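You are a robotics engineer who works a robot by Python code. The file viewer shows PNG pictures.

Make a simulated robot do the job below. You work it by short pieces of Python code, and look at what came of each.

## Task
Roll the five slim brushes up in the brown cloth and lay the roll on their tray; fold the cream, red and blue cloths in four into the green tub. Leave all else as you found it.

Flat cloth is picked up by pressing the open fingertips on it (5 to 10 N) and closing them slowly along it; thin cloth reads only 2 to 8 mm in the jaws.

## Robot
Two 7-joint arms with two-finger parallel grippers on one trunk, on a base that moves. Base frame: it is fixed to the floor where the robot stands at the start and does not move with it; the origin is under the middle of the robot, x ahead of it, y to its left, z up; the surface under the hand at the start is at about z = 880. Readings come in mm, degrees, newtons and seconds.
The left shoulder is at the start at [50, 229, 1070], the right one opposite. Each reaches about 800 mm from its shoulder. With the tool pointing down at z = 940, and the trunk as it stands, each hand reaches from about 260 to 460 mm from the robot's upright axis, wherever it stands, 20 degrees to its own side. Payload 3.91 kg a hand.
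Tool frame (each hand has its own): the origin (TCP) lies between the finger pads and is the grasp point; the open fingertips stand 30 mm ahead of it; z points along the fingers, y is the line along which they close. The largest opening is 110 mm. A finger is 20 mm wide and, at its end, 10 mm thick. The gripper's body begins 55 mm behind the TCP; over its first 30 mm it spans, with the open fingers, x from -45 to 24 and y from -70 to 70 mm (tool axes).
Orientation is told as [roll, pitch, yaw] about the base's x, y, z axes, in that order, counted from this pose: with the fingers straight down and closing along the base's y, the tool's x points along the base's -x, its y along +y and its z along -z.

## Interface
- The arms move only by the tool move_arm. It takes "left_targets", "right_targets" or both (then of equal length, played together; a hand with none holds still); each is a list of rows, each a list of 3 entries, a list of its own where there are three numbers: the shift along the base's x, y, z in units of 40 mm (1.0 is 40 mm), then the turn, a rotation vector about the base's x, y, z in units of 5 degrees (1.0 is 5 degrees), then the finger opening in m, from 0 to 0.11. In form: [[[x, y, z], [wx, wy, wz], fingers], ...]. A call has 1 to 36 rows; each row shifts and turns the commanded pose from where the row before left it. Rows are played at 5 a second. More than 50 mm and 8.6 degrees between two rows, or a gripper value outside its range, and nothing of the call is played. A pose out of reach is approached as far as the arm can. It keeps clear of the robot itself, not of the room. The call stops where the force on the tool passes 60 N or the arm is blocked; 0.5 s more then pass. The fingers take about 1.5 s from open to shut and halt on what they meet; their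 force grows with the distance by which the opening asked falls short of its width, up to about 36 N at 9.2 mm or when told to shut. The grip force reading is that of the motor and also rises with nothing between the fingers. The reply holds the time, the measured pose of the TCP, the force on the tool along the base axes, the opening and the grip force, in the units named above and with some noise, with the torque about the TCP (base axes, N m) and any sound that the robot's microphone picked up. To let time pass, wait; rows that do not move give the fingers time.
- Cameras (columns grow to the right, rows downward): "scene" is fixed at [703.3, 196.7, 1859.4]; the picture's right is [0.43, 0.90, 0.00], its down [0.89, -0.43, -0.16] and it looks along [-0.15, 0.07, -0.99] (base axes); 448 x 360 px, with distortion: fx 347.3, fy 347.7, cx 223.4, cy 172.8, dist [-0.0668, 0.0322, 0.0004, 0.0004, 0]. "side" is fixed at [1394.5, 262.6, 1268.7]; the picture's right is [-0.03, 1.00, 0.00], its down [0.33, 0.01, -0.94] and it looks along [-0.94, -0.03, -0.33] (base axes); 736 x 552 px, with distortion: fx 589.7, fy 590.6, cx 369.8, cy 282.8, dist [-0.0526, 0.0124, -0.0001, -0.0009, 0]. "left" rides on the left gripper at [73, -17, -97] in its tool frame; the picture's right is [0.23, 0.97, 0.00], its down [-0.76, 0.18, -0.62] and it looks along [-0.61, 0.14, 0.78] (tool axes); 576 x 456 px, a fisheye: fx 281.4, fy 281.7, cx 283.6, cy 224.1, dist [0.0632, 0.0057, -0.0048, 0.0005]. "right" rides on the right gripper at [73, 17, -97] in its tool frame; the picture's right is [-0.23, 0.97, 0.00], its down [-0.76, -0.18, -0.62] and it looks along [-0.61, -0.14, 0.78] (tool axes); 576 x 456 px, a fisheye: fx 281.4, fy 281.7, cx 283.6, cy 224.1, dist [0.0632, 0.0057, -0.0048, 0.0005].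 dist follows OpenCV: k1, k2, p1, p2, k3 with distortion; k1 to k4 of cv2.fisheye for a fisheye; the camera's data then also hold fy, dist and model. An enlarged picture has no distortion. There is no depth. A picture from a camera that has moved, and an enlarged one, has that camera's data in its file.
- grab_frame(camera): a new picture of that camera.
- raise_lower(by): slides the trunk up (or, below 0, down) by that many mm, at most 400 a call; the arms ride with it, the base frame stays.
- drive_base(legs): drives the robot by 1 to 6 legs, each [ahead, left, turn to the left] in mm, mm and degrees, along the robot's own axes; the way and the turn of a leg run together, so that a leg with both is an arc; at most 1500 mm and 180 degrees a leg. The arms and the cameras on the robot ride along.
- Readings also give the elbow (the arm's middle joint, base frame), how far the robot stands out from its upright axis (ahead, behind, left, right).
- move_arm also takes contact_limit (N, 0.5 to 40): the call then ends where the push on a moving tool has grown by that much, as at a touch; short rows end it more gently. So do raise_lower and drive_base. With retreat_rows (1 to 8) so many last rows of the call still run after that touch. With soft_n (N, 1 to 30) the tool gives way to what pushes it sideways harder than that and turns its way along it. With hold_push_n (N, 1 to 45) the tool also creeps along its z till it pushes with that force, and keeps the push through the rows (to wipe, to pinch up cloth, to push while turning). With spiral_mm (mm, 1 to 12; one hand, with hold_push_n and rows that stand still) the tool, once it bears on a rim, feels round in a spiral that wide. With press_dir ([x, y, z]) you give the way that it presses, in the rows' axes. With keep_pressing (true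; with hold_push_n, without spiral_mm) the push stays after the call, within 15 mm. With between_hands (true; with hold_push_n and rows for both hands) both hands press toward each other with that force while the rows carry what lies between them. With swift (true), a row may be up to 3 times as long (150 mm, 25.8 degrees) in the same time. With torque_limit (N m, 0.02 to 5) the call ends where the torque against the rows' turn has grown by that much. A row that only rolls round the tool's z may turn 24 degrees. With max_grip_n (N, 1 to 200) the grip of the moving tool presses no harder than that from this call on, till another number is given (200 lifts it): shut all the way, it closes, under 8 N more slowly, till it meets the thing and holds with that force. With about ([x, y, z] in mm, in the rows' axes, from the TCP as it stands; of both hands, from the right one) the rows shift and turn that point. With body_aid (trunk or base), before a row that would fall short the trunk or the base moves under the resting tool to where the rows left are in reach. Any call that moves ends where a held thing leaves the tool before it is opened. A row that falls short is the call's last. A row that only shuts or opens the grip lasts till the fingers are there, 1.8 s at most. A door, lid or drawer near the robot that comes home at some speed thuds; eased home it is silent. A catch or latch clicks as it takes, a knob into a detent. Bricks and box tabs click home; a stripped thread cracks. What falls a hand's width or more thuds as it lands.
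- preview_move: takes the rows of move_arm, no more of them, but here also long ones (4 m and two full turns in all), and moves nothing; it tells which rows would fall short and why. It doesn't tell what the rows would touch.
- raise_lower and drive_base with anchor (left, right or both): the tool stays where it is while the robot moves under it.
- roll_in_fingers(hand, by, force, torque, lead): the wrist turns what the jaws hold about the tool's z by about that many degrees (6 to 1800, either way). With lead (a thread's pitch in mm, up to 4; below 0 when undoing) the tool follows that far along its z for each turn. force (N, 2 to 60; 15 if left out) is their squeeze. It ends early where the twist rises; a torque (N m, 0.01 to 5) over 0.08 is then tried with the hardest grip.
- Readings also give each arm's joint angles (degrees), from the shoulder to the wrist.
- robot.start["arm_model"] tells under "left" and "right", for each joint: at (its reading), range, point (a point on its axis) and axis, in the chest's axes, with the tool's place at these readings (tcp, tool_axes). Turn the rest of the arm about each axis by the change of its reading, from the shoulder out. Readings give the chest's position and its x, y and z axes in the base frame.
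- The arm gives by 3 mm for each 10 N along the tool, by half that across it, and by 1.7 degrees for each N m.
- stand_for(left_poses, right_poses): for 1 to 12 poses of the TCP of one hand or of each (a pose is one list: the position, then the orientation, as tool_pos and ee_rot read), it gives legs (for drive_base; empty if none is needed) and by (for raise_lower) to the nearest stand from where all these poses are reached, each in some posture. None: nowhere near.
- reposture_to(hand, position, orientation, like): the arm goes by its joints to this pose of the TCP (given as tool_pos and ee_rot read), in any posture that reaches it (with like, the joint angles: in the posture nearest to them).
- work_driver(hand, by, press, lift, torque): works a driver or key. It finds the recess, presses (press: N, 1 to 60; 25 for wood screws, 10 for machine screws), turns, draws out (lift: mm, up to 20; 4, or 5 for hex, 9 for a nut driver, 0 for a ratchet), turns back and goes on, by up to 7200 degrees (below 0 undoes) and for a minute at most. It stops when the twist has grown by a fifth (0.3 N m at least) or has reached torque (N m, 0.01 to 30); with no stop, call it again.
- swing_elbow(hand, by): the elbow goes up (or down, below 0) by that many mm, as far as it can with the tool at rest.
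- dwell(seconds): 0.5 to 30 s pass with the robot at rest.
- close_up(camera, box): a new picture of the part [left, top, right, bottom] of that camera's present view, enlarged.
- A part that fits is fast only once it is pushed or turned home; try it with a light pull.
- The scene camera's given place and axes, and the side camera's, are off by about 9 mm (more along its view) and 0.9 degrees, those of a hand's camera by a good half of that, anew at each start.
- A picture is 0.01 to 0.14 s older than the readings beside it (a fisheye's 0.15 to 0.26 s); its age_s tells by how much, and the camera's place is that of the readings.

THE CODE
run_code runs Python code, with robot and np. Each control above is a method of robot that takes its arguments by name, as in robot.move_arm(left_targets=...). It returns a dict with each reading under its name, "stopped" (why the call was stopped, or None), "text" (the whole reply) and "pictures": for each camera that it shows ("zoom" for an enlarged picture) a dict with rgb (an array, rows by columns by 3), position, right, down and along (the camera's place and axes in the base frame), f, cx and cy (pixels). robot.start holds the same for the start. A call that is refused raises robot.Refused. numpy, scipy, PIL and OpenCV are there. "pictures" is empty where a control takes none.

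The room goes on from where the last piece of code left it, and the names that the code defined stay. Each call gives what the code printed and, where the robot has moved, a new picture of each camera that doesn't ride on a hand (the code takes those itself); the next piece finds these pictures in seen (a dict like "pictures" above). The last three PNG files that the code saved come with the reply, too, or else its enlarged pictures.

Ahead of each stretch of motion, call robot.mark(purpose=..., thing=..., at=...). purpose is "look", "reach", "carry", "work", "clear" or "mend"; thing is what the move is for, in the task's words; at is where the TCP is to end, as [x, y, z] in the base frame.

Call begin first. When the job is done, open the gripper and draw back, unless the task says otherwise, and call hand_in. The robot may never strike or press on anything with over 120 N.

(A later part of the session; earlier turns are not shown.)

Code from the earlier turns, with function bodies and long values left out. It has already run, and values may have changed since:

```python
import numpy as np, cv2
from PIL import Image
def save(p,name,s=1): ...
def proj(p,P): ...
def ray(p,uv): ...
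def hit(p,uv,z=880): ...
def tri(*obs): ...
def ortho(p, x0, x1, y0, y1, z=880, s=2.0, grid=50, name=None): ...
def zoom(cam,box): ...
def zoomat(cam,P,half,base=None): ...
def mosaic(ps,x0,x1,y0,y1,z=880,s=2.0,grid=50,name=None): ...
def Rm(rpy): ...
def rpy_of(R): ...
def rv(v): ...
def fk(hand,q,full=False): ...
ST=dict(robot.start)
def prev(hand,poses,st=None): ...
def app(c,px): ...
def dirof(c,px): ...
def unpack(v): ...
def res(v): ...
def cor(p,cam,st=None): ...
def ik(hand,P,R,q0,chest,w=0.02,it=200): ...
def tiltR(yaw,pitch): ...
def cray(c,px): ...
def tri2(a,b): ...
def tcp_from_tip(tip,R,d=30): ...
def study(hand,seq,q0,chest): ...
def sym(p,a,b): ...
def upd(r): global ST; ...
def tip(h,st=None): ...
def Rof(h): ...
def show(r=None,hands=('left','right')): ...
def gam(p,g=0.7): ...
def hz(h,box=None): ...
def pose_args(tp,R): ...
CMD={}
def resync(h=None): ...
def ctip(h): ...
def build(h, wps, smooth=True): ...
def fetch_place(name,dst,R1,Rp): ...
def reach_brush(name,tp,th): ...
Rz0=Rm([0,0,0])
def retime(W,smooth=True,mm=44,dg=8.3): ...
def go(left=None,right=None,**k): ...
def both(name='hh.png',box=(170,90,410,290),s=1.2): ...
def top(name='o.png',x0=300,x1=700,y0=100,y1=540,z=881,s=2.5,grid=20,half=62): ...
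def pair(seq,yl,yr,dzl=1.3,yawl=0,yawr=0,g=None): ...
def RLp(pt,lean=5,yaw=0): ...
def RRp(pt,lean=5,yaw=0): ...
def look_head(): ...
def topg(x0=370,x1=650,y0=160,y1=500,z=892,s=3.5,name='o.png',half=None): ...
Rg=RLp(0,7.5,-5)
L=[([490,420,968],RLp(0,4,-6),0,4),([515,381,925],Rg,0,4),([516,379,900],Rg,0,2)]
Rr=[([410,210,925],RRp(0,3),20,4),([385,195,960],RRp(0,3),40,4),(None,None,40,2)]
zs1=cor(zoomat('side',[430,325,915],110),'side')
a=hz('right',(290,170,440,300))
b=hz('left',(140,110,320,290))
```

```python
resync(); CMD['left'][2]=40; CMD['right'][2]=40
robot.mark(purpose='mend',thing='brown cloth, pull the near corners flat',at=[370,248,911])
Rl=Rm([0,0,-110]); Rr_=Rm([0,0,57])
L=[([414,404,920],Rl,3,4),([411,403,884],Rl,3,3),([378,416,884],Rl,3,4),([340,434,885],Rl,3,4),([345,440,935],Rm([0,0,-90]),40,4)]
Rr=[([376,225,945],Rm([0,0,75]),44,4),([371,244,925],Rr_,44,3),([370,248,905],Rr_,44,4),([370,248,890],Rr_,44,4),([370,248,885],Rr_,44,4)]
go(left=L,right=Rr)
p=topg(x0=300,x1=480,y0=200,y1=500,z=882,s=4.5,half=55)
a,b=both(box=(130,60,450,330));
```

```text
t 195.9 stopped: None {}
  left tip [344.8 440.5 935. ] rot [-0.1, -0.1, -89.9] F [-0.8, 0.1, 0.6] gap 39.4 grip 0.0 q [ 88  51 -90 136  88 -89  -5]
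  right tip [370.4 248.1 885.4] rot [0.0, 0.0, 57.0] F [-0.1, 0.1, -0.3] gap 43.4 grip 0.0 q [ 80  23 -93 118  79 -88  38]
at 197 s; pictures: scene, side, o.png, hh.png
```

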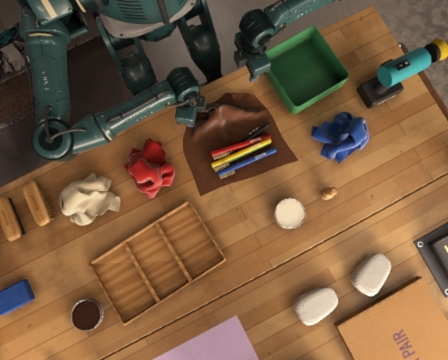

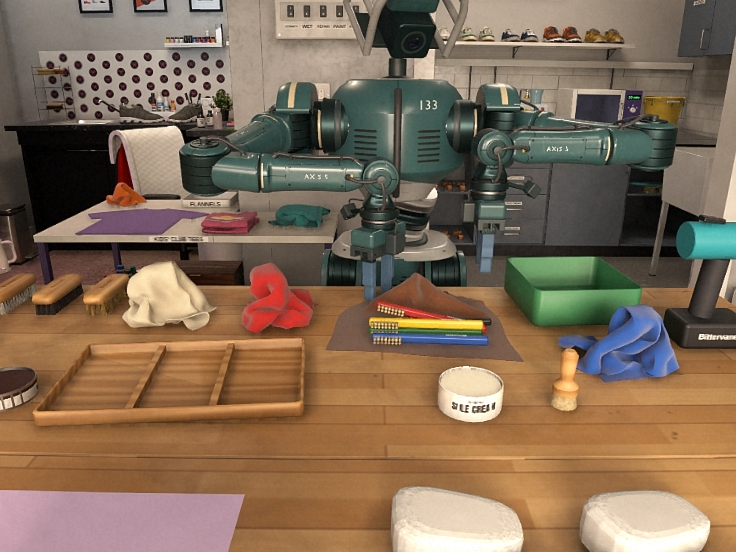

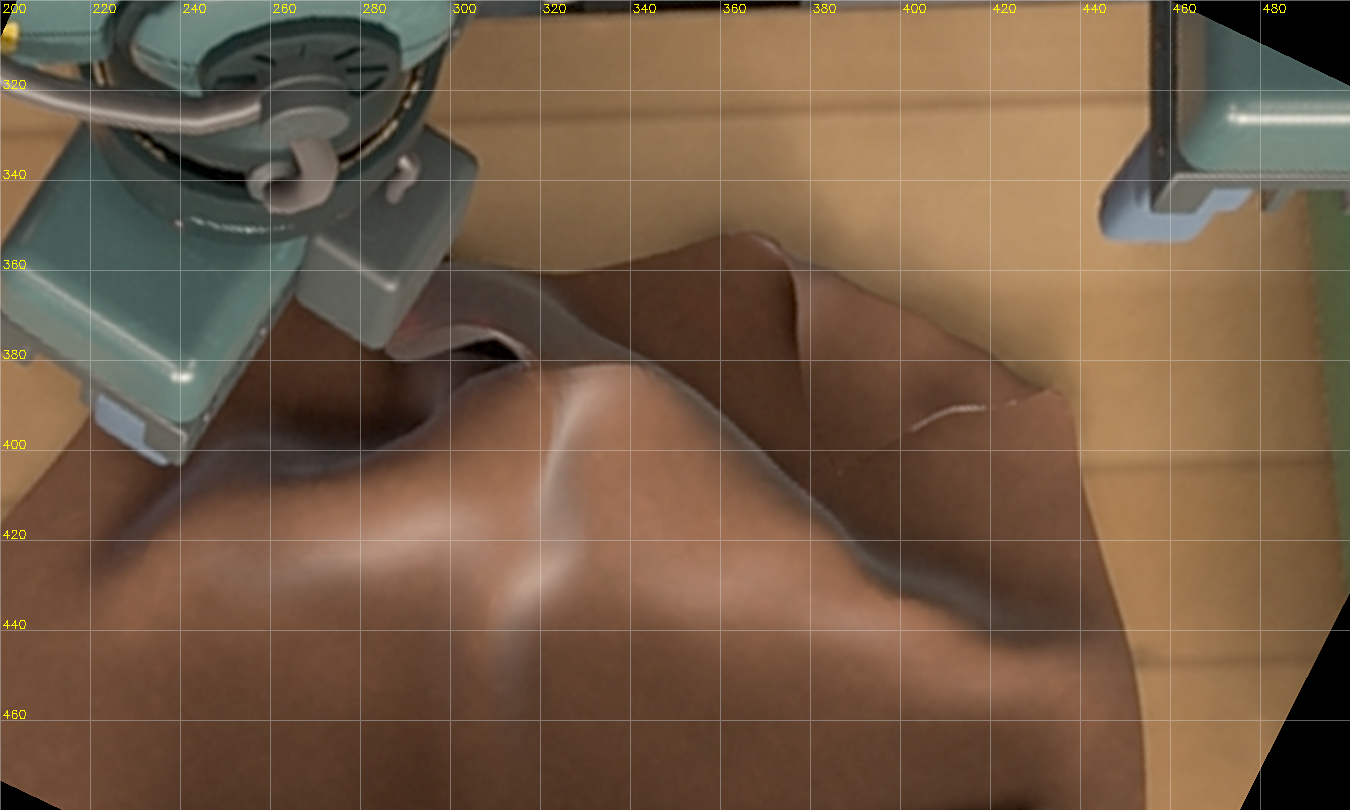

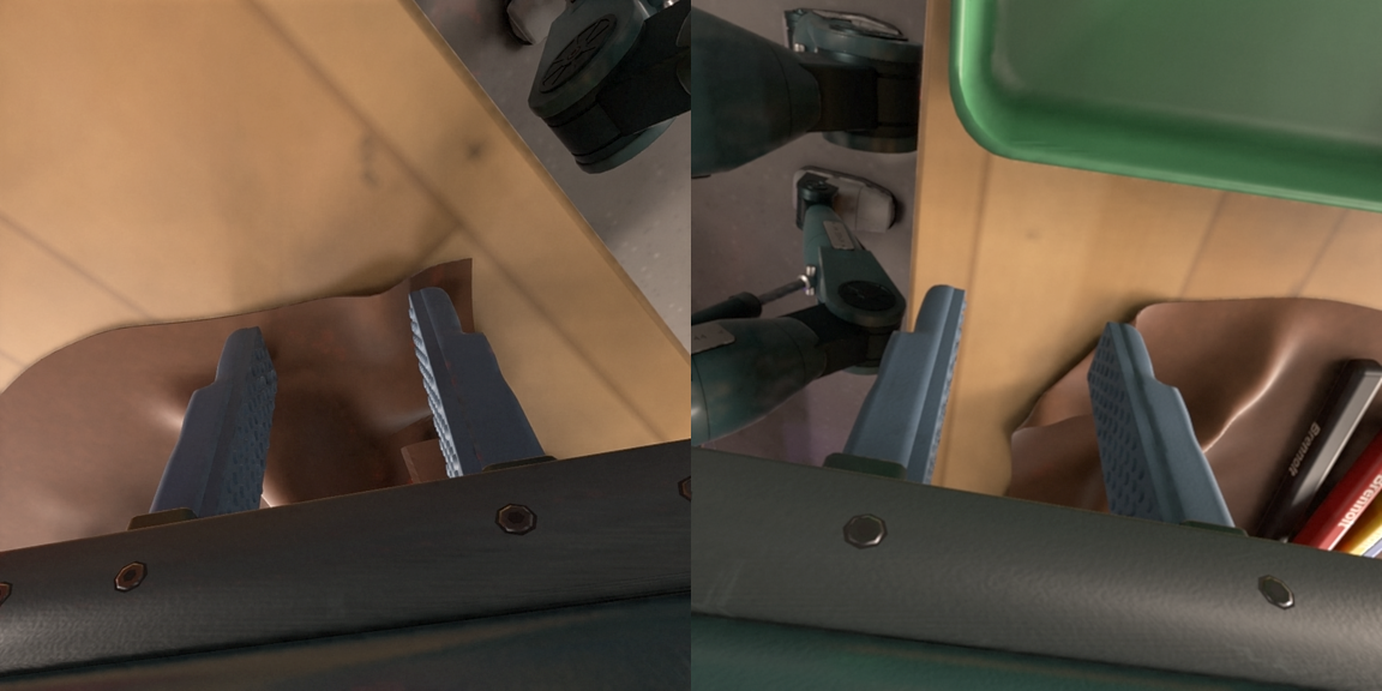

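```python
resync(); CMD['left'][2]=40; CMD['right'][2]=44
Rl=Rm([0,0,-15])
go(left=[([372,410,930],Rm([0,0,-35]),32,7),([383,386,905],Rl,32,3),([383,386,884.5],Rl,32,2)])
go(right=[(None,None,44,4)],hold_push_n=9,check=False,quiet=True)
CMD['right'][2]=44
go(right=[(None,None,0,12),(None,None,0,2)],hold_push_n=9,check=False,smooth=False)
resync('left'); CMD['left'][2]=32
go(left=[(ctip('left')+[1,5,0],None,0,6),(None,None,0,2)],check=False,smooth=False)
a,b=both(box=(170,90,410,310));
p=topg(x0=300,x1=480,y0=200,y1=500,z=882,s=4.5,half=55)
```

```text
t 199.8 stopped: None {}
  left tip [383.5 385.2 883.8] rot [-0.2, 0.4, -15.2] F [-0.7, 0.2, 0.5] gap 33.5 grip 0.1 q [ 82  38 -94 123  80 -86  70]
t 211.2 stopped: None {}
  right tip [369.7 248.8 880.8] rot [0.2, 0.0, 57.2] F [0.2, -0.2, 9.3] gap 1.9 grip 36.1 q [ 80  23 -94 117  79 -87  38]
t 219.3 stopped: None {}
  left tip [384.3 390.3 884.3] rot [-0.2, 0.2, -15.2] F [-1.1, 0.4, 2.8] gap 1.5 grip 35.8 q [ 82  39 -94 123  80 -86  70]
at 219 s; pictures: scene, side, hh.png, o.png
```

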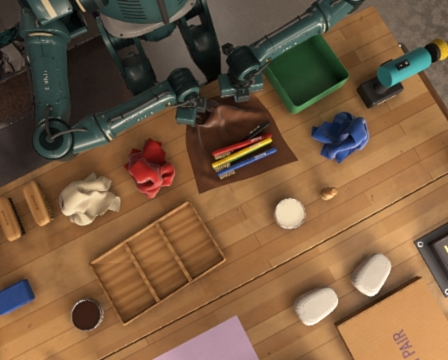

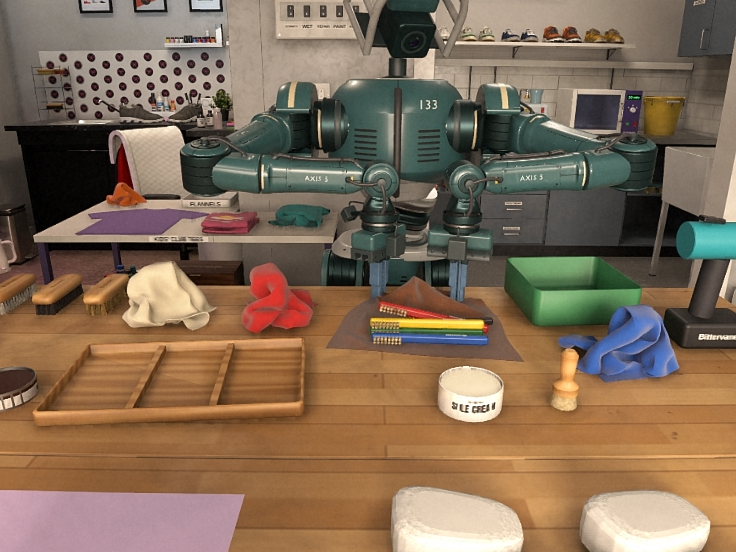

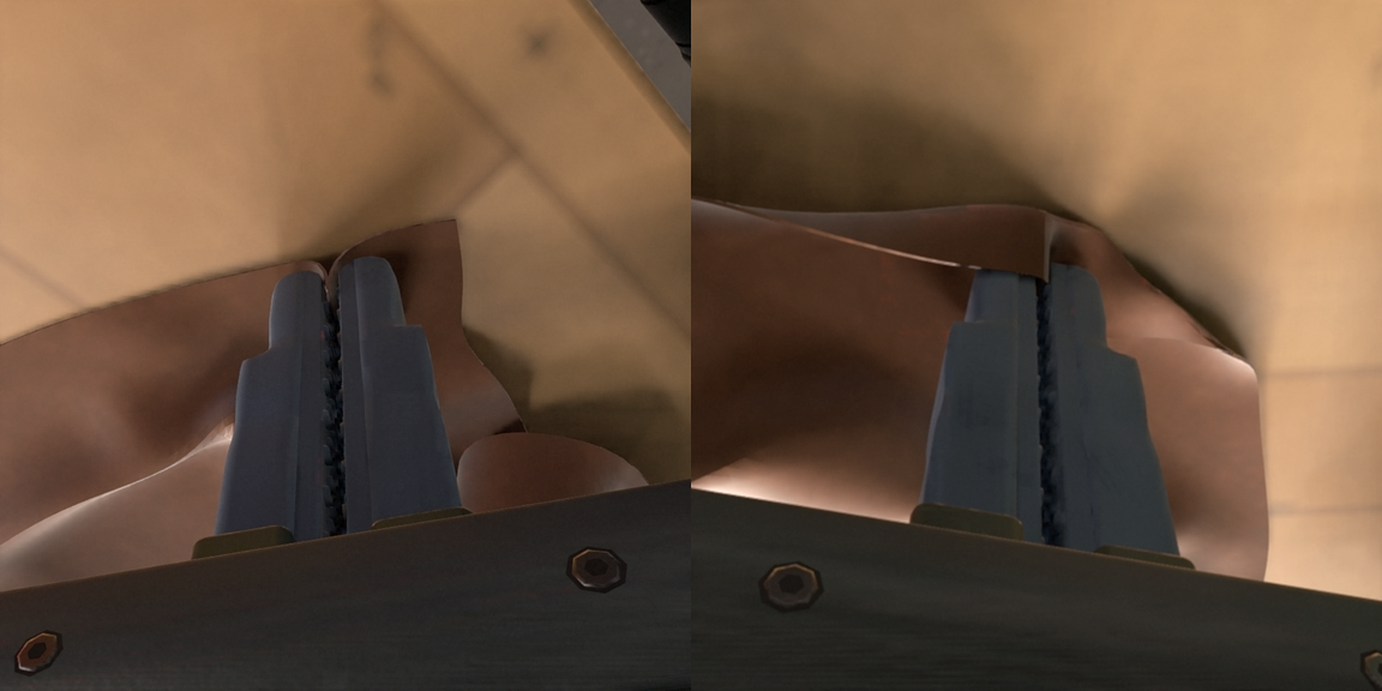

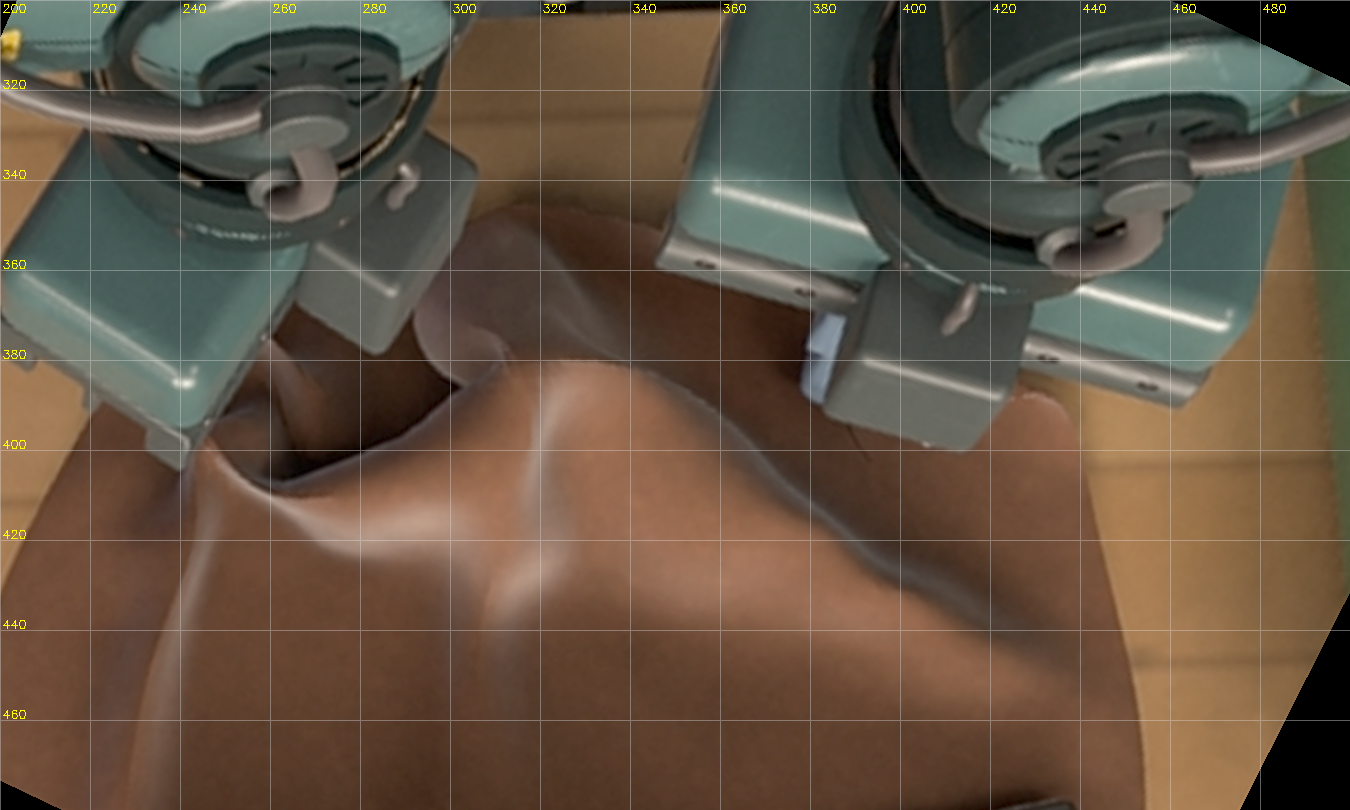

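```python
resync(); CMD['left'][2]=0; CMD['right'][2]=0
L=[([378,398,908],Rm([0,0,-12]),0,3),([352,432,915],Rm([0,0,-5]),0,5),([337,444,893],Rm([0,0,0]),0,4)]
Rr=[([366,238,900],Rm([0,0,62]),0,3),([352,205,903],Rm([0,0,82]),0,5),([345,195,888],Rm([0,0,90]),0,4)]
go(left=L,right=Rr,check=False)
a,b=both(box=(150,70,430,330));
p=topg(x0=300,x1=640,y0=160,y1=500,z=882,s=3.3)
```

```text
t 221.9 stopped: None {}
  left tip [336.9 442.5 892.5] rot [0.0, 0.1, 0.2] F [0.0, -5.0, 0.0] gap 1.5 grip 35.9 q [ 82  52 -94 136  79 -86  85]
  right tip [345.  196.7 884.6] rot [0.1, -0.2, 89.8] F [0.1, 5.0, 0.1] gap 1.9 grip 36.2 q [ 82  33 -95 128  78 -86   6]
at 222 s; pictures: scene, side, hh.png, o.png
```

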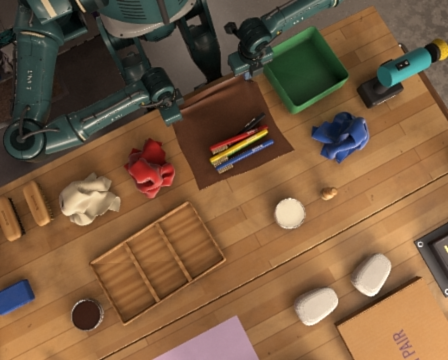

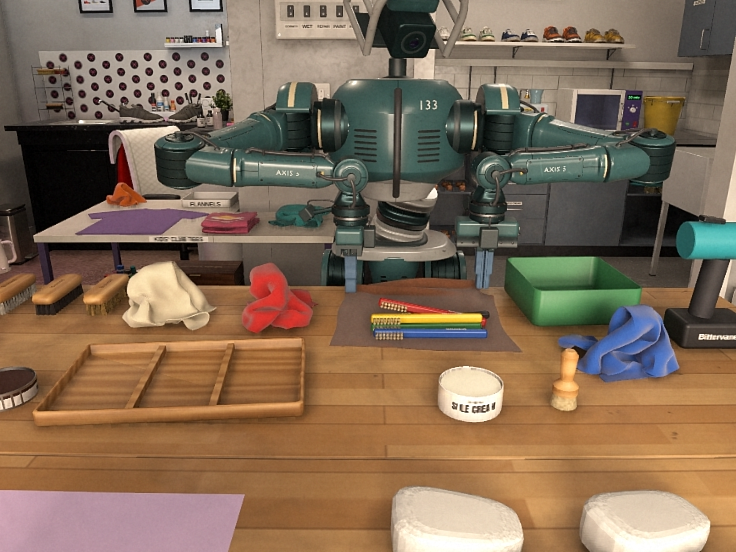

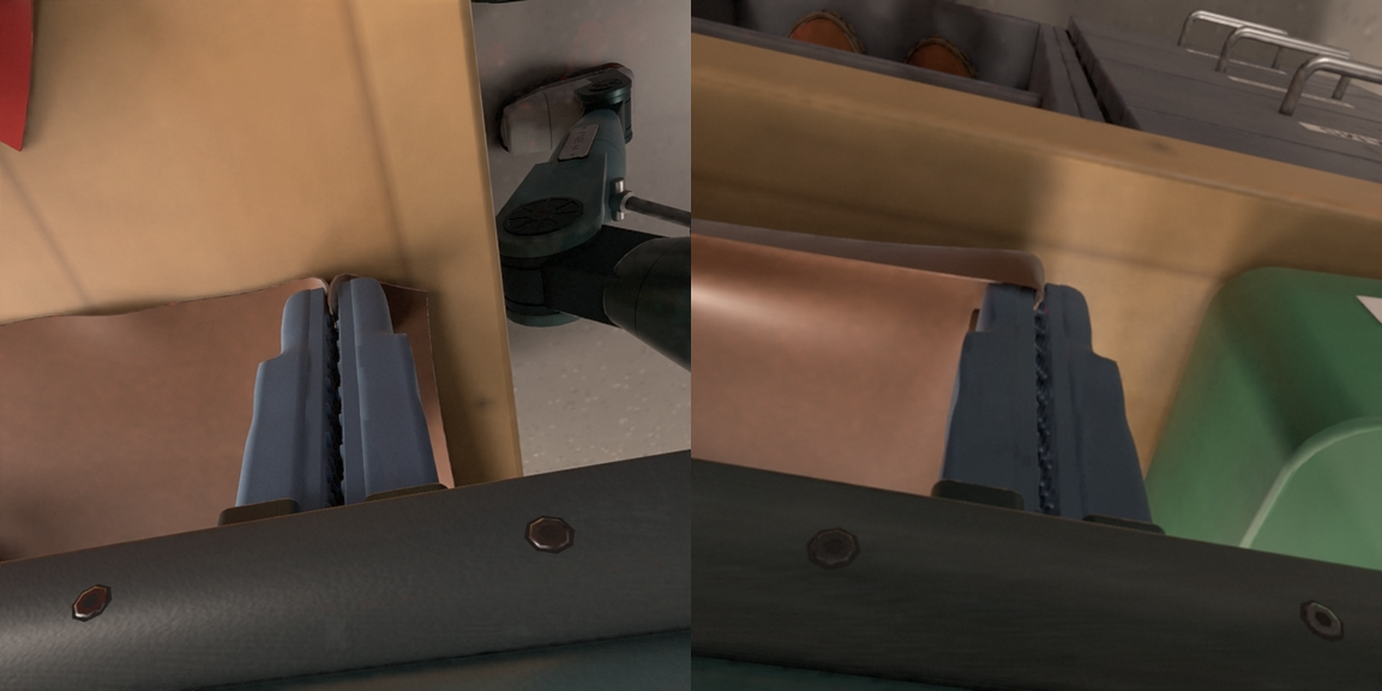

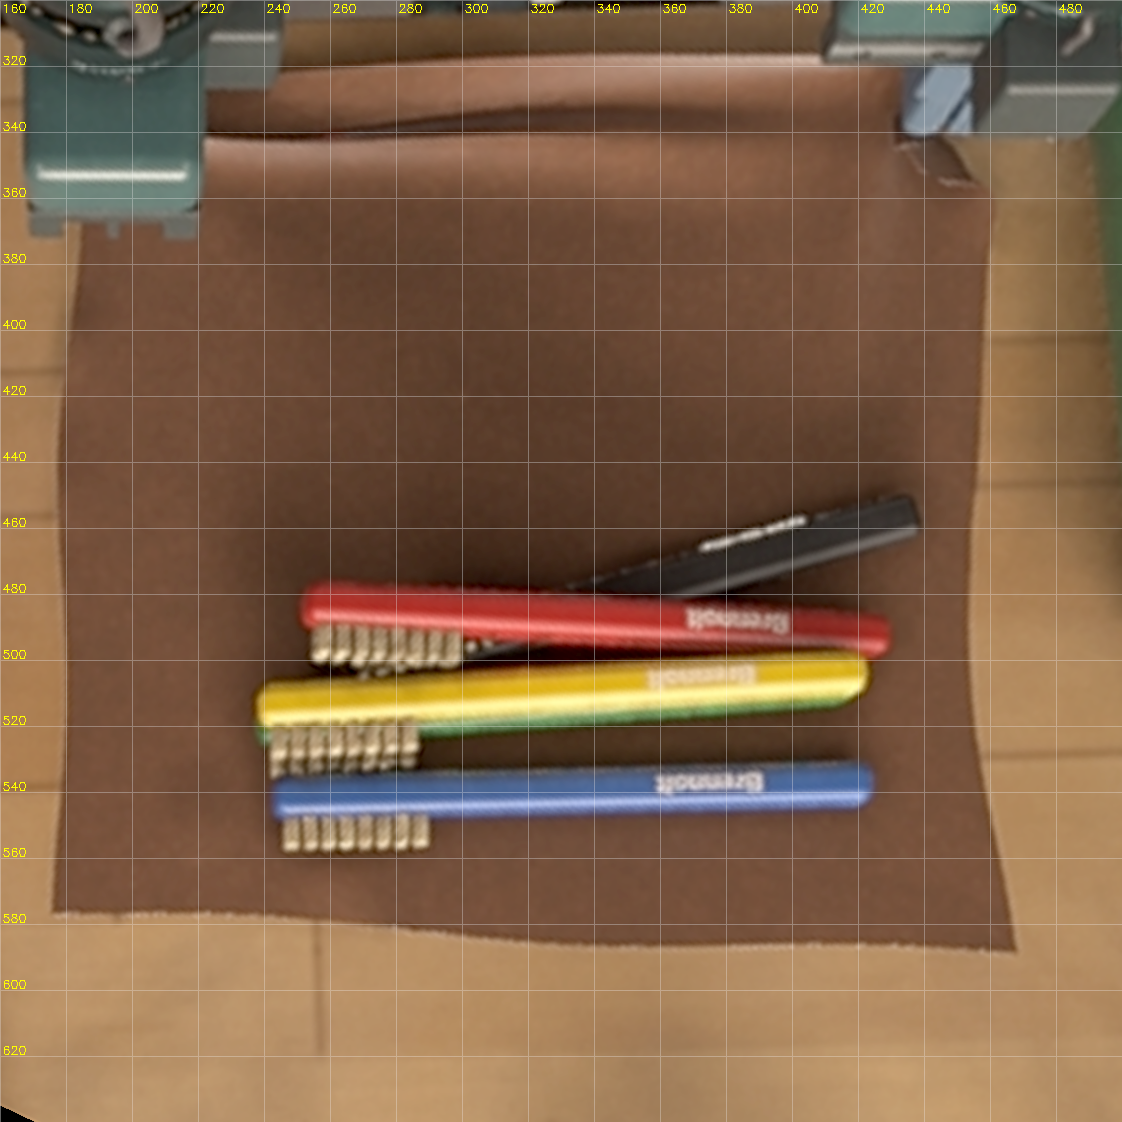

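```python
resync(); CMD['left'][2]=0; CMD['right'][2]=0
robot.mark(purpose='reach',thing='brown cloth, far corners',at=[572,322,955])
L=[([335,441,887],None,0,2),(None,None,24,2),([345,446,925],None,24,3),([445,452,915],Rm([0,0,12]),4,5),([455,453,886],Rm([0,0,12]),4,3),([461,426,886],Rm([0,0,12]),4,5),([466,434,925],Rm([0,0,8]),20,3),([577,434,930],Rm([0,0,0]),46,5)]
Rr=[([344,198,885],None,0,2),(None,None,24,2),([350,198,925],None,24,3),([430,200,960],Rm([0,0,60]),40,5),([470,203,960],Rm([0,0,42]),46,3),([530,207,950],Rm([0,0,18]),46,5),([555,209,940],Rm([0,0,6]),46,3),([567,210,930],Rm([0,0,0]),46,5)]
go(left=L,right=Rr)
p=topg(x0=290,x1=630,y0=160,y1=500,z=882,s=3.3)
a=mosaic([hz('right',[120,40,440,300])],500,620,150,300,z=881,s=5,grid=10)
b=mosaic([hz('left',[130,40,450,300])],500,620,360,510,z=882,s=5,grid=10)
Image.fromarray(np.hstack([a,b])).save('o2.png')
```

```text
t 228.4 stopped: None {}
  left tip [577.3 435.9 929.2] rot [-0.1, 0.0, -0.2] F [-1.0, 0.1, 0.4] gap 45.7 grip 0.0 q [ 88  30 -89  79  88 -89  48]
  right tip [566.9 208.1 929.9] rot [-0.4, 0.2, -0.1] F [0.1, 0.3, -0.2] gap 46.9 grip 0.1 q [ 88  19 -90  76  88 -90  57]
at 228 s; pictures: scene, side, o.png, o2.png
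```

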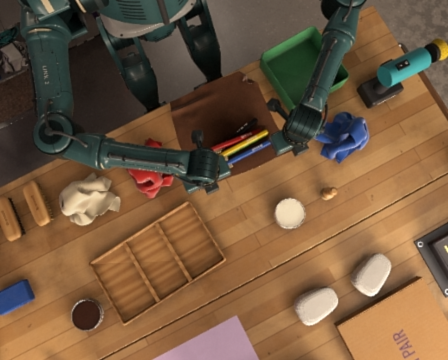

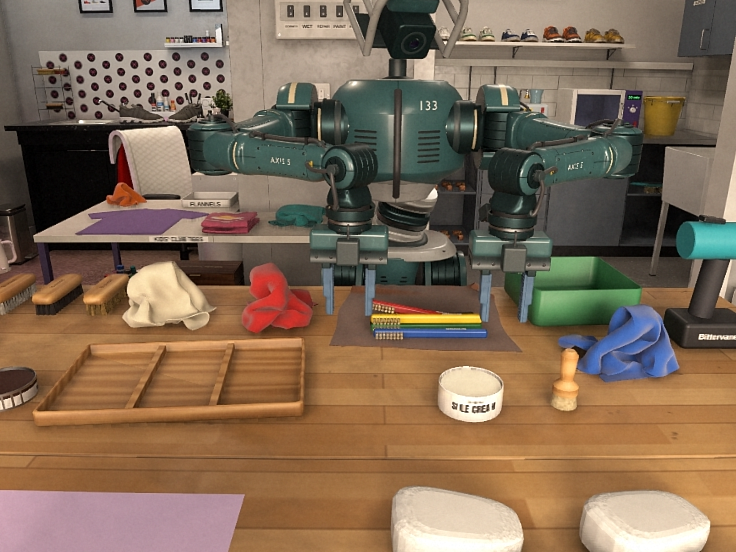

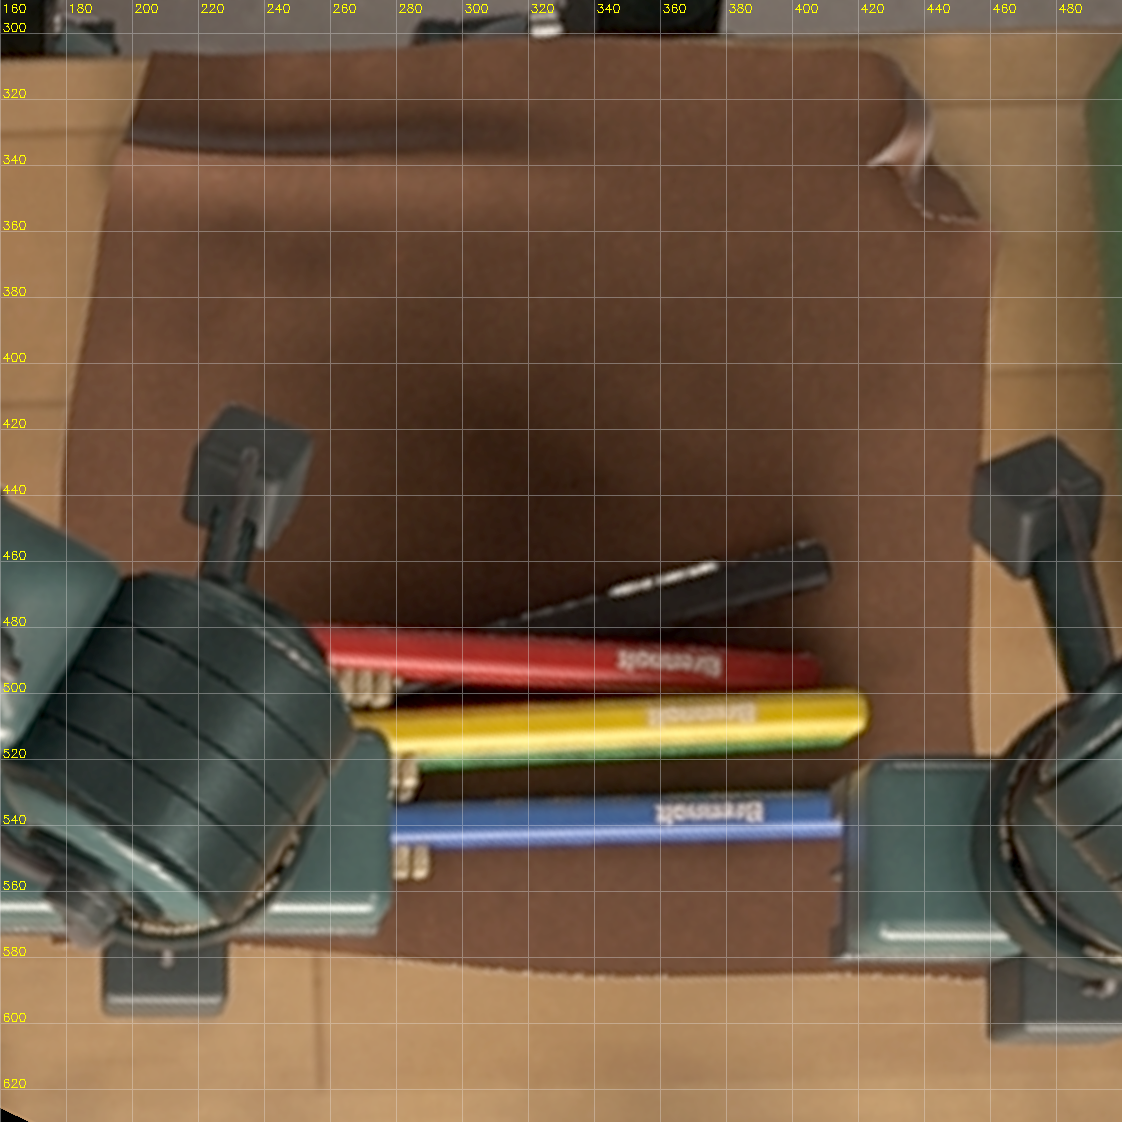

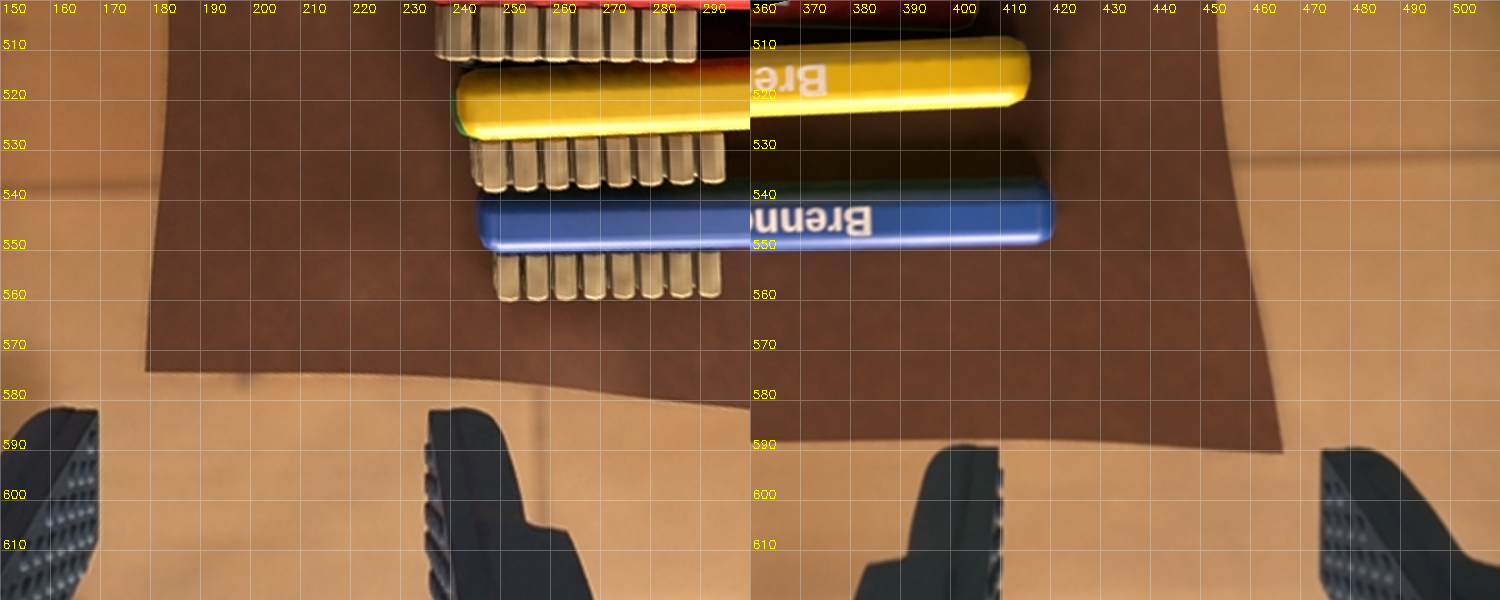

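```python
def pinch(left=None,right=None,F=9,n=12,grip=15):
    # each: (tip xy, R, opening, closing shift xy)
    D={h:v for h,v in (('left',left),('right',right)) if v}
    resync()
    for h in D: CMD[h][2]=ST[h+'_finger_gap']
    Z={'left':885,'right':883.5}
    go(**{h:[([v[0][0],v[0][1],Z[h]],v[1],v[2],4)] for h,v in D.items()},quiet=True)
    go(**{h:[(None,None,v[2],4)] for h,v in D.items()},hold_push_n=F,check=False,quiet=True,max_grip_n=200)
    for h,v in D.items(): CMD[h][2]=v[2]
    r=go(**{h:[(ctip(h)+[v[3][0],v[3][1],0],None,0,n),(None,None,0,2)] for h,v in D.items()},hold_push_n=F,check=False,smooth=False)
    return r
pinch(left=((582,436.5),Rz0,42,(0,-17)),right=((566,209.5),Rz0,42,(0,17)))
a,b=both(box=(170,90,410,310));
zs1=cor(zoomat('side',[520,325,895],120),'side'); save(zs1,'z1.png',1.5)
```

```text
t 234.7 stopped: None {}
  left tip [582.7 419.9 883. ] rot [0.2, -0.1, 0.0] F [-1.2, 2.1, 8.8] gap 2.0 grip 18.7 q [ 83  27 -90  75  84 -85  49]
  right tip [565.8 225.2 879.7] rot [0.2, -0.3, -0.3] F [-0.8, -2.3, 8.5] gap 2.2 grip 14.8 q [ 82  16 -91  73  84 -85  58]
at 235 s; pictures: scene, side, hh.png, z1.png
```

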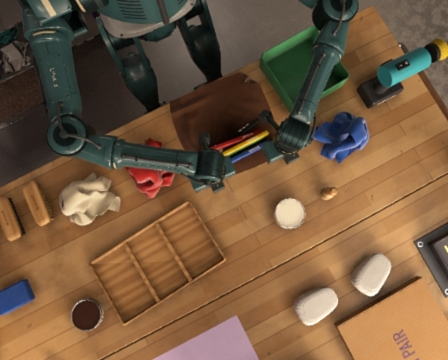

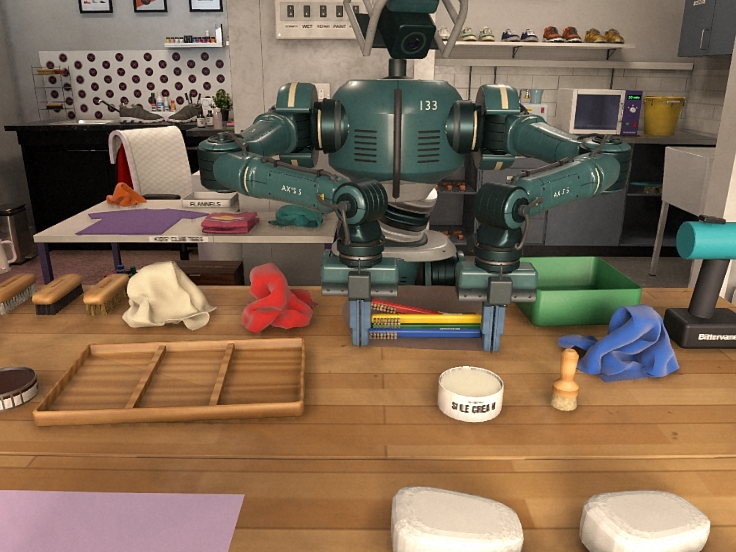

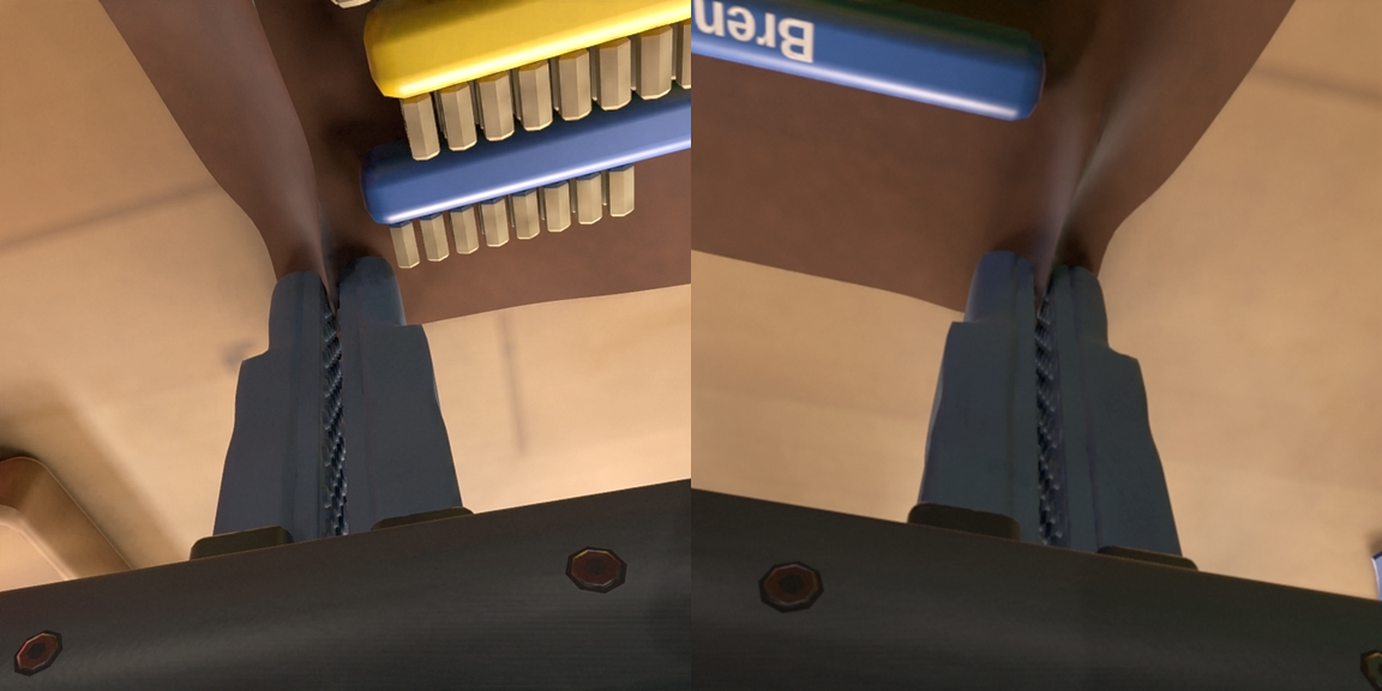

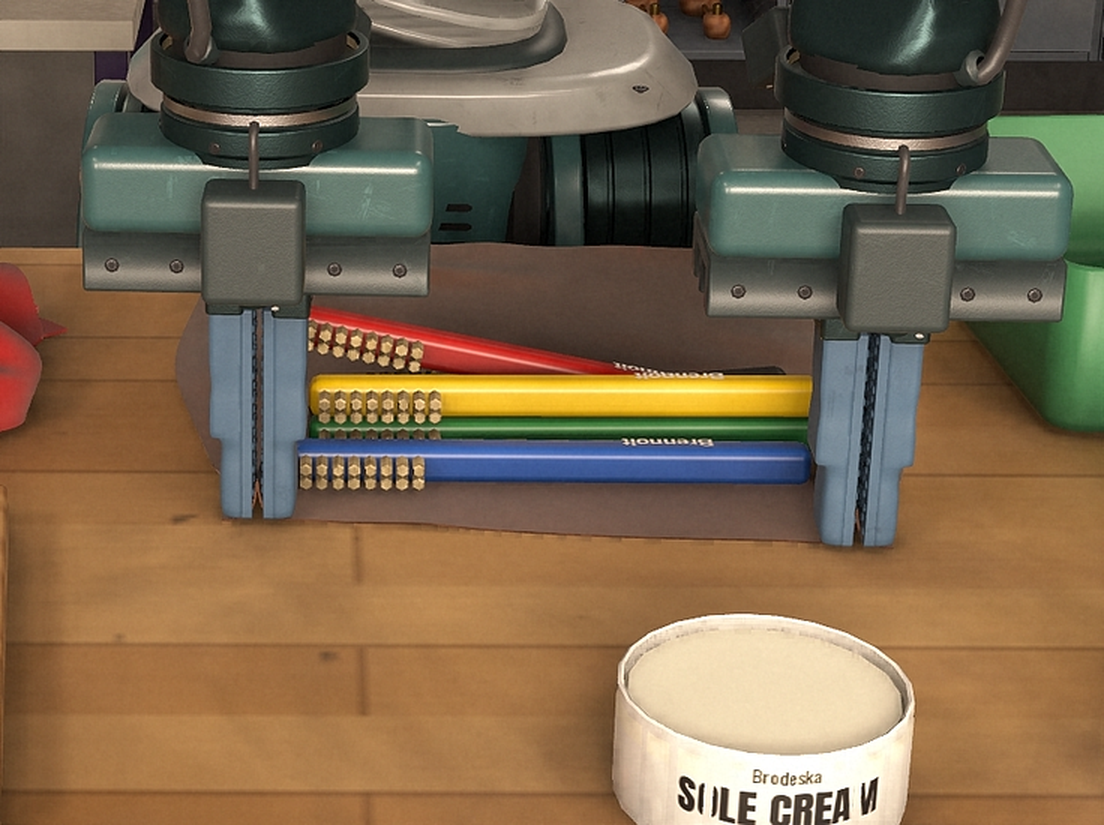

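```python
resync(); CMD['left'][2]=0; CMD['right'][2]=0
robot.mark(purpose='work',thing='roll the brushes up in the brown cloth',at=[600,322,965])
L=[([590,422,893],Rz0,0,3),([620,423,900],tiltR(0,-4),0,5),([607,423,930],tiltR(0,-14),0,5)]
Rr=[([576,222.5,890],Rz0,0,3),([614,222,898],tiltR(0,-4),0,5),([603,222,928],tiltR(0,-14),0,5)]
go(left=L,right=Rr,check=True)
a,b=both(box=(130,0,450,300));
zs1=cor(zoomat('side',[540,325,915],125),'side'); save(zs1,'z1.png',1.5)
p=topg(x0=310,x1=650,y0=160,y1=500,z=890,s=3)
```

```text
t 238.3 stopped: None {}
  left tip [606.3 422.5 924.2] rot [-0.1, -14.1, 0.0] F [-0.9, -0.3, -0.2] gap 2.0 grip 19.0 q [ 85  32 -89  86  75 -80  55]
  right tip [602.9 223.5 922.7] rot [-0.2, -13.7, 0.3] F [-0.1, -0.1, -0.9] gap 2.2 grip 14.6 q [ 86  18 -91  79  75 -81  62]
at 240 s; pictures: scene, side, hh.png, z1.png, o.png
```

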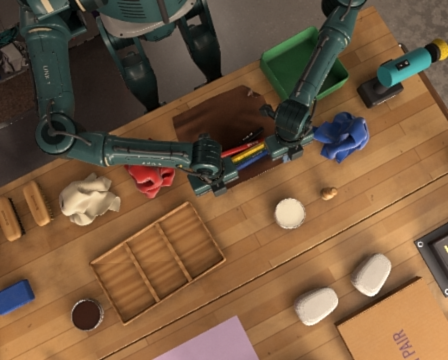

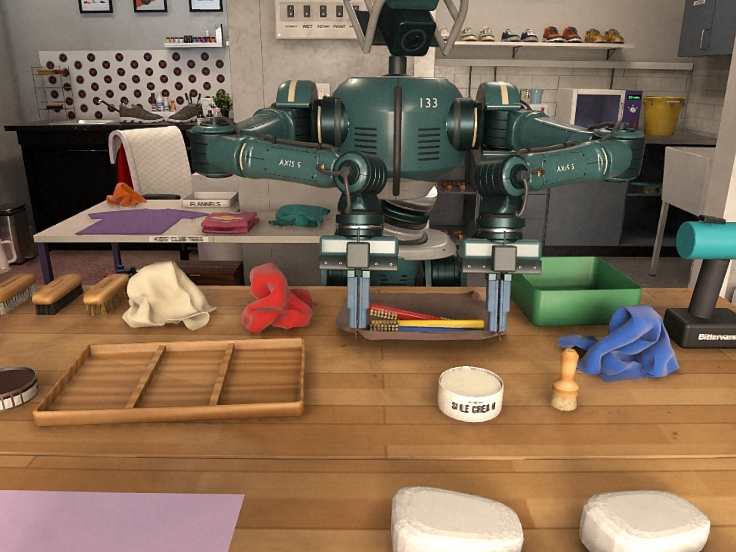

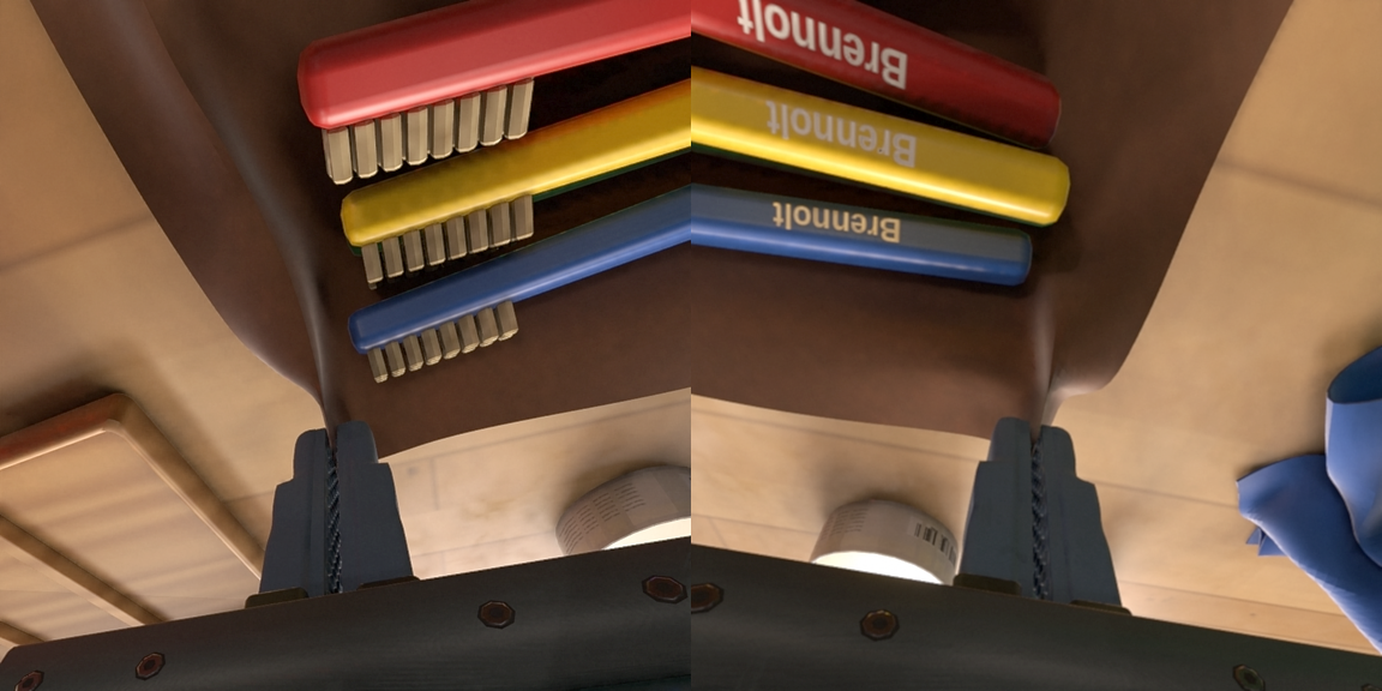

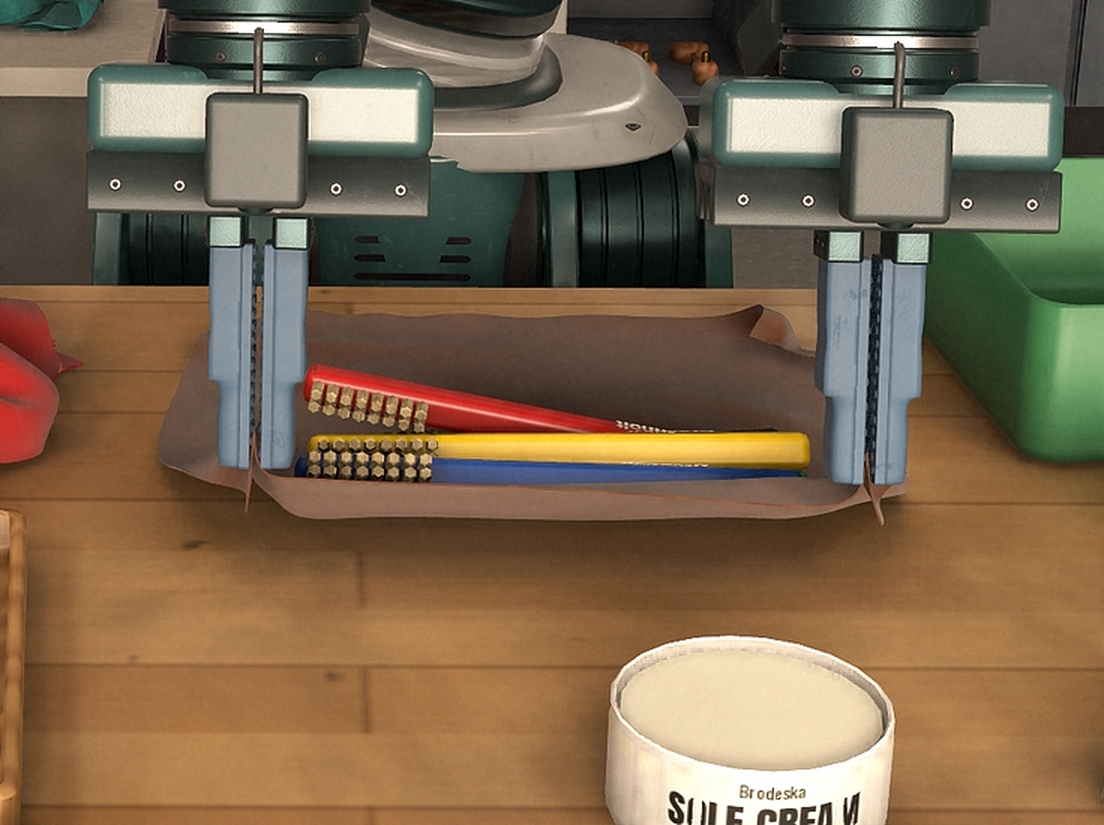

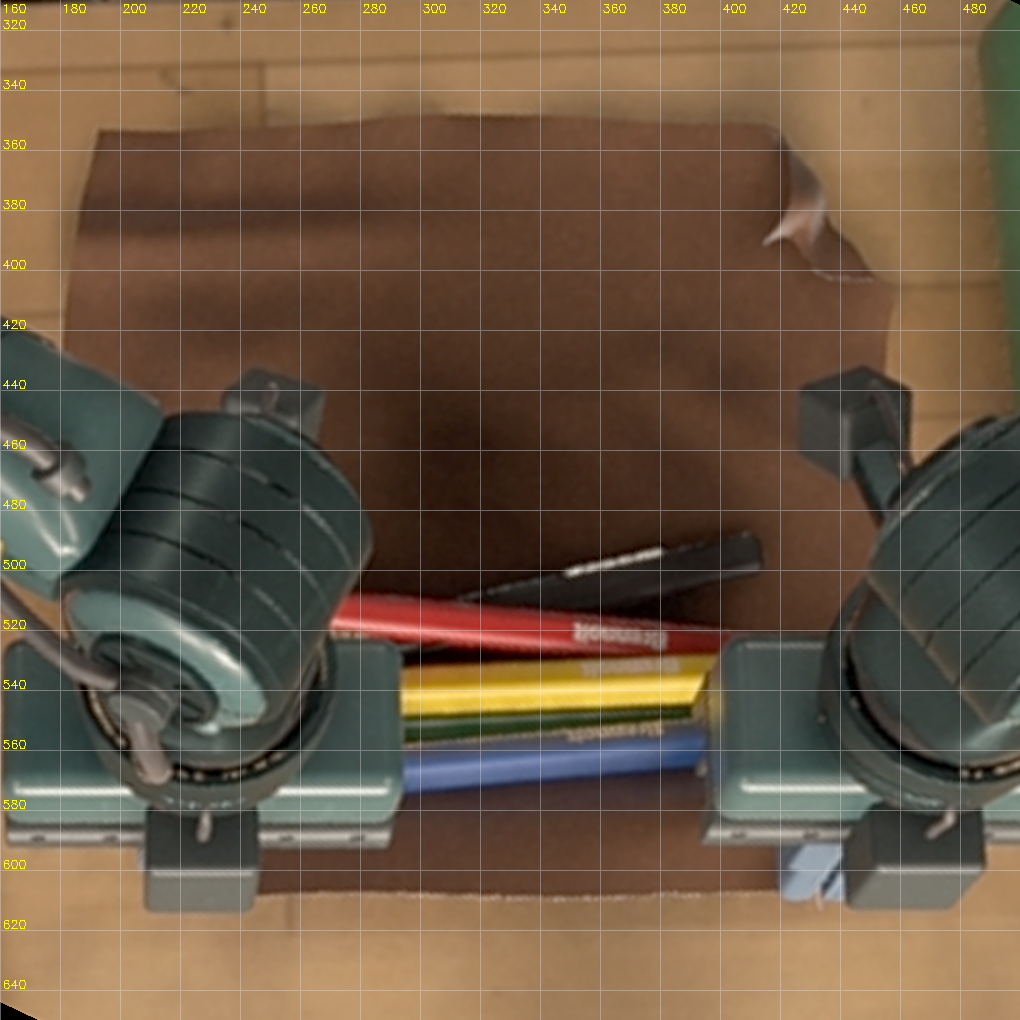

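```python
resync(); CMD['left'][2]=0; CMD['right'][2]=0
L=[([585,423.5,955],tiltR(0,-26),0,5),([545,423.5,976],tiltR(0,-38),0,6)]
Rr=[([583,222,954],tiltR(0,-26),0,5),([545,222,975],tiltR(0,-38),0,6)]
go(left=L,right=Rr,check=True)
a,b=both(box=(130,0,450,300));
zs1=cor(zoomat('side',[540,325,915],125),'side'); save(zs1,'z1.png',1.5)
p=topg(x0=310,x1=650,y0=160,y1=500,z=890,s=3)
```

```text
t 242.6 stopped: None {}
  left tip [545.6 423.3 976. ] rot [0.0, -38.0, -0.2] F [-0.5, -0.7, -0.3] gap 2.0 grip 18.6 q [ 89  44 -92 121  50 -80  81]
  right tip [545.9 221.7 975.2] rot [-0.3, -37.8, 0.4] F [0.4, -0.1, -1.0] gap 2.2 grip 14.6 q [ 92  28 -95 114  51 -84  90]
at 244 s; pictures: scene, side, hh.png, z1.png, o.png
```

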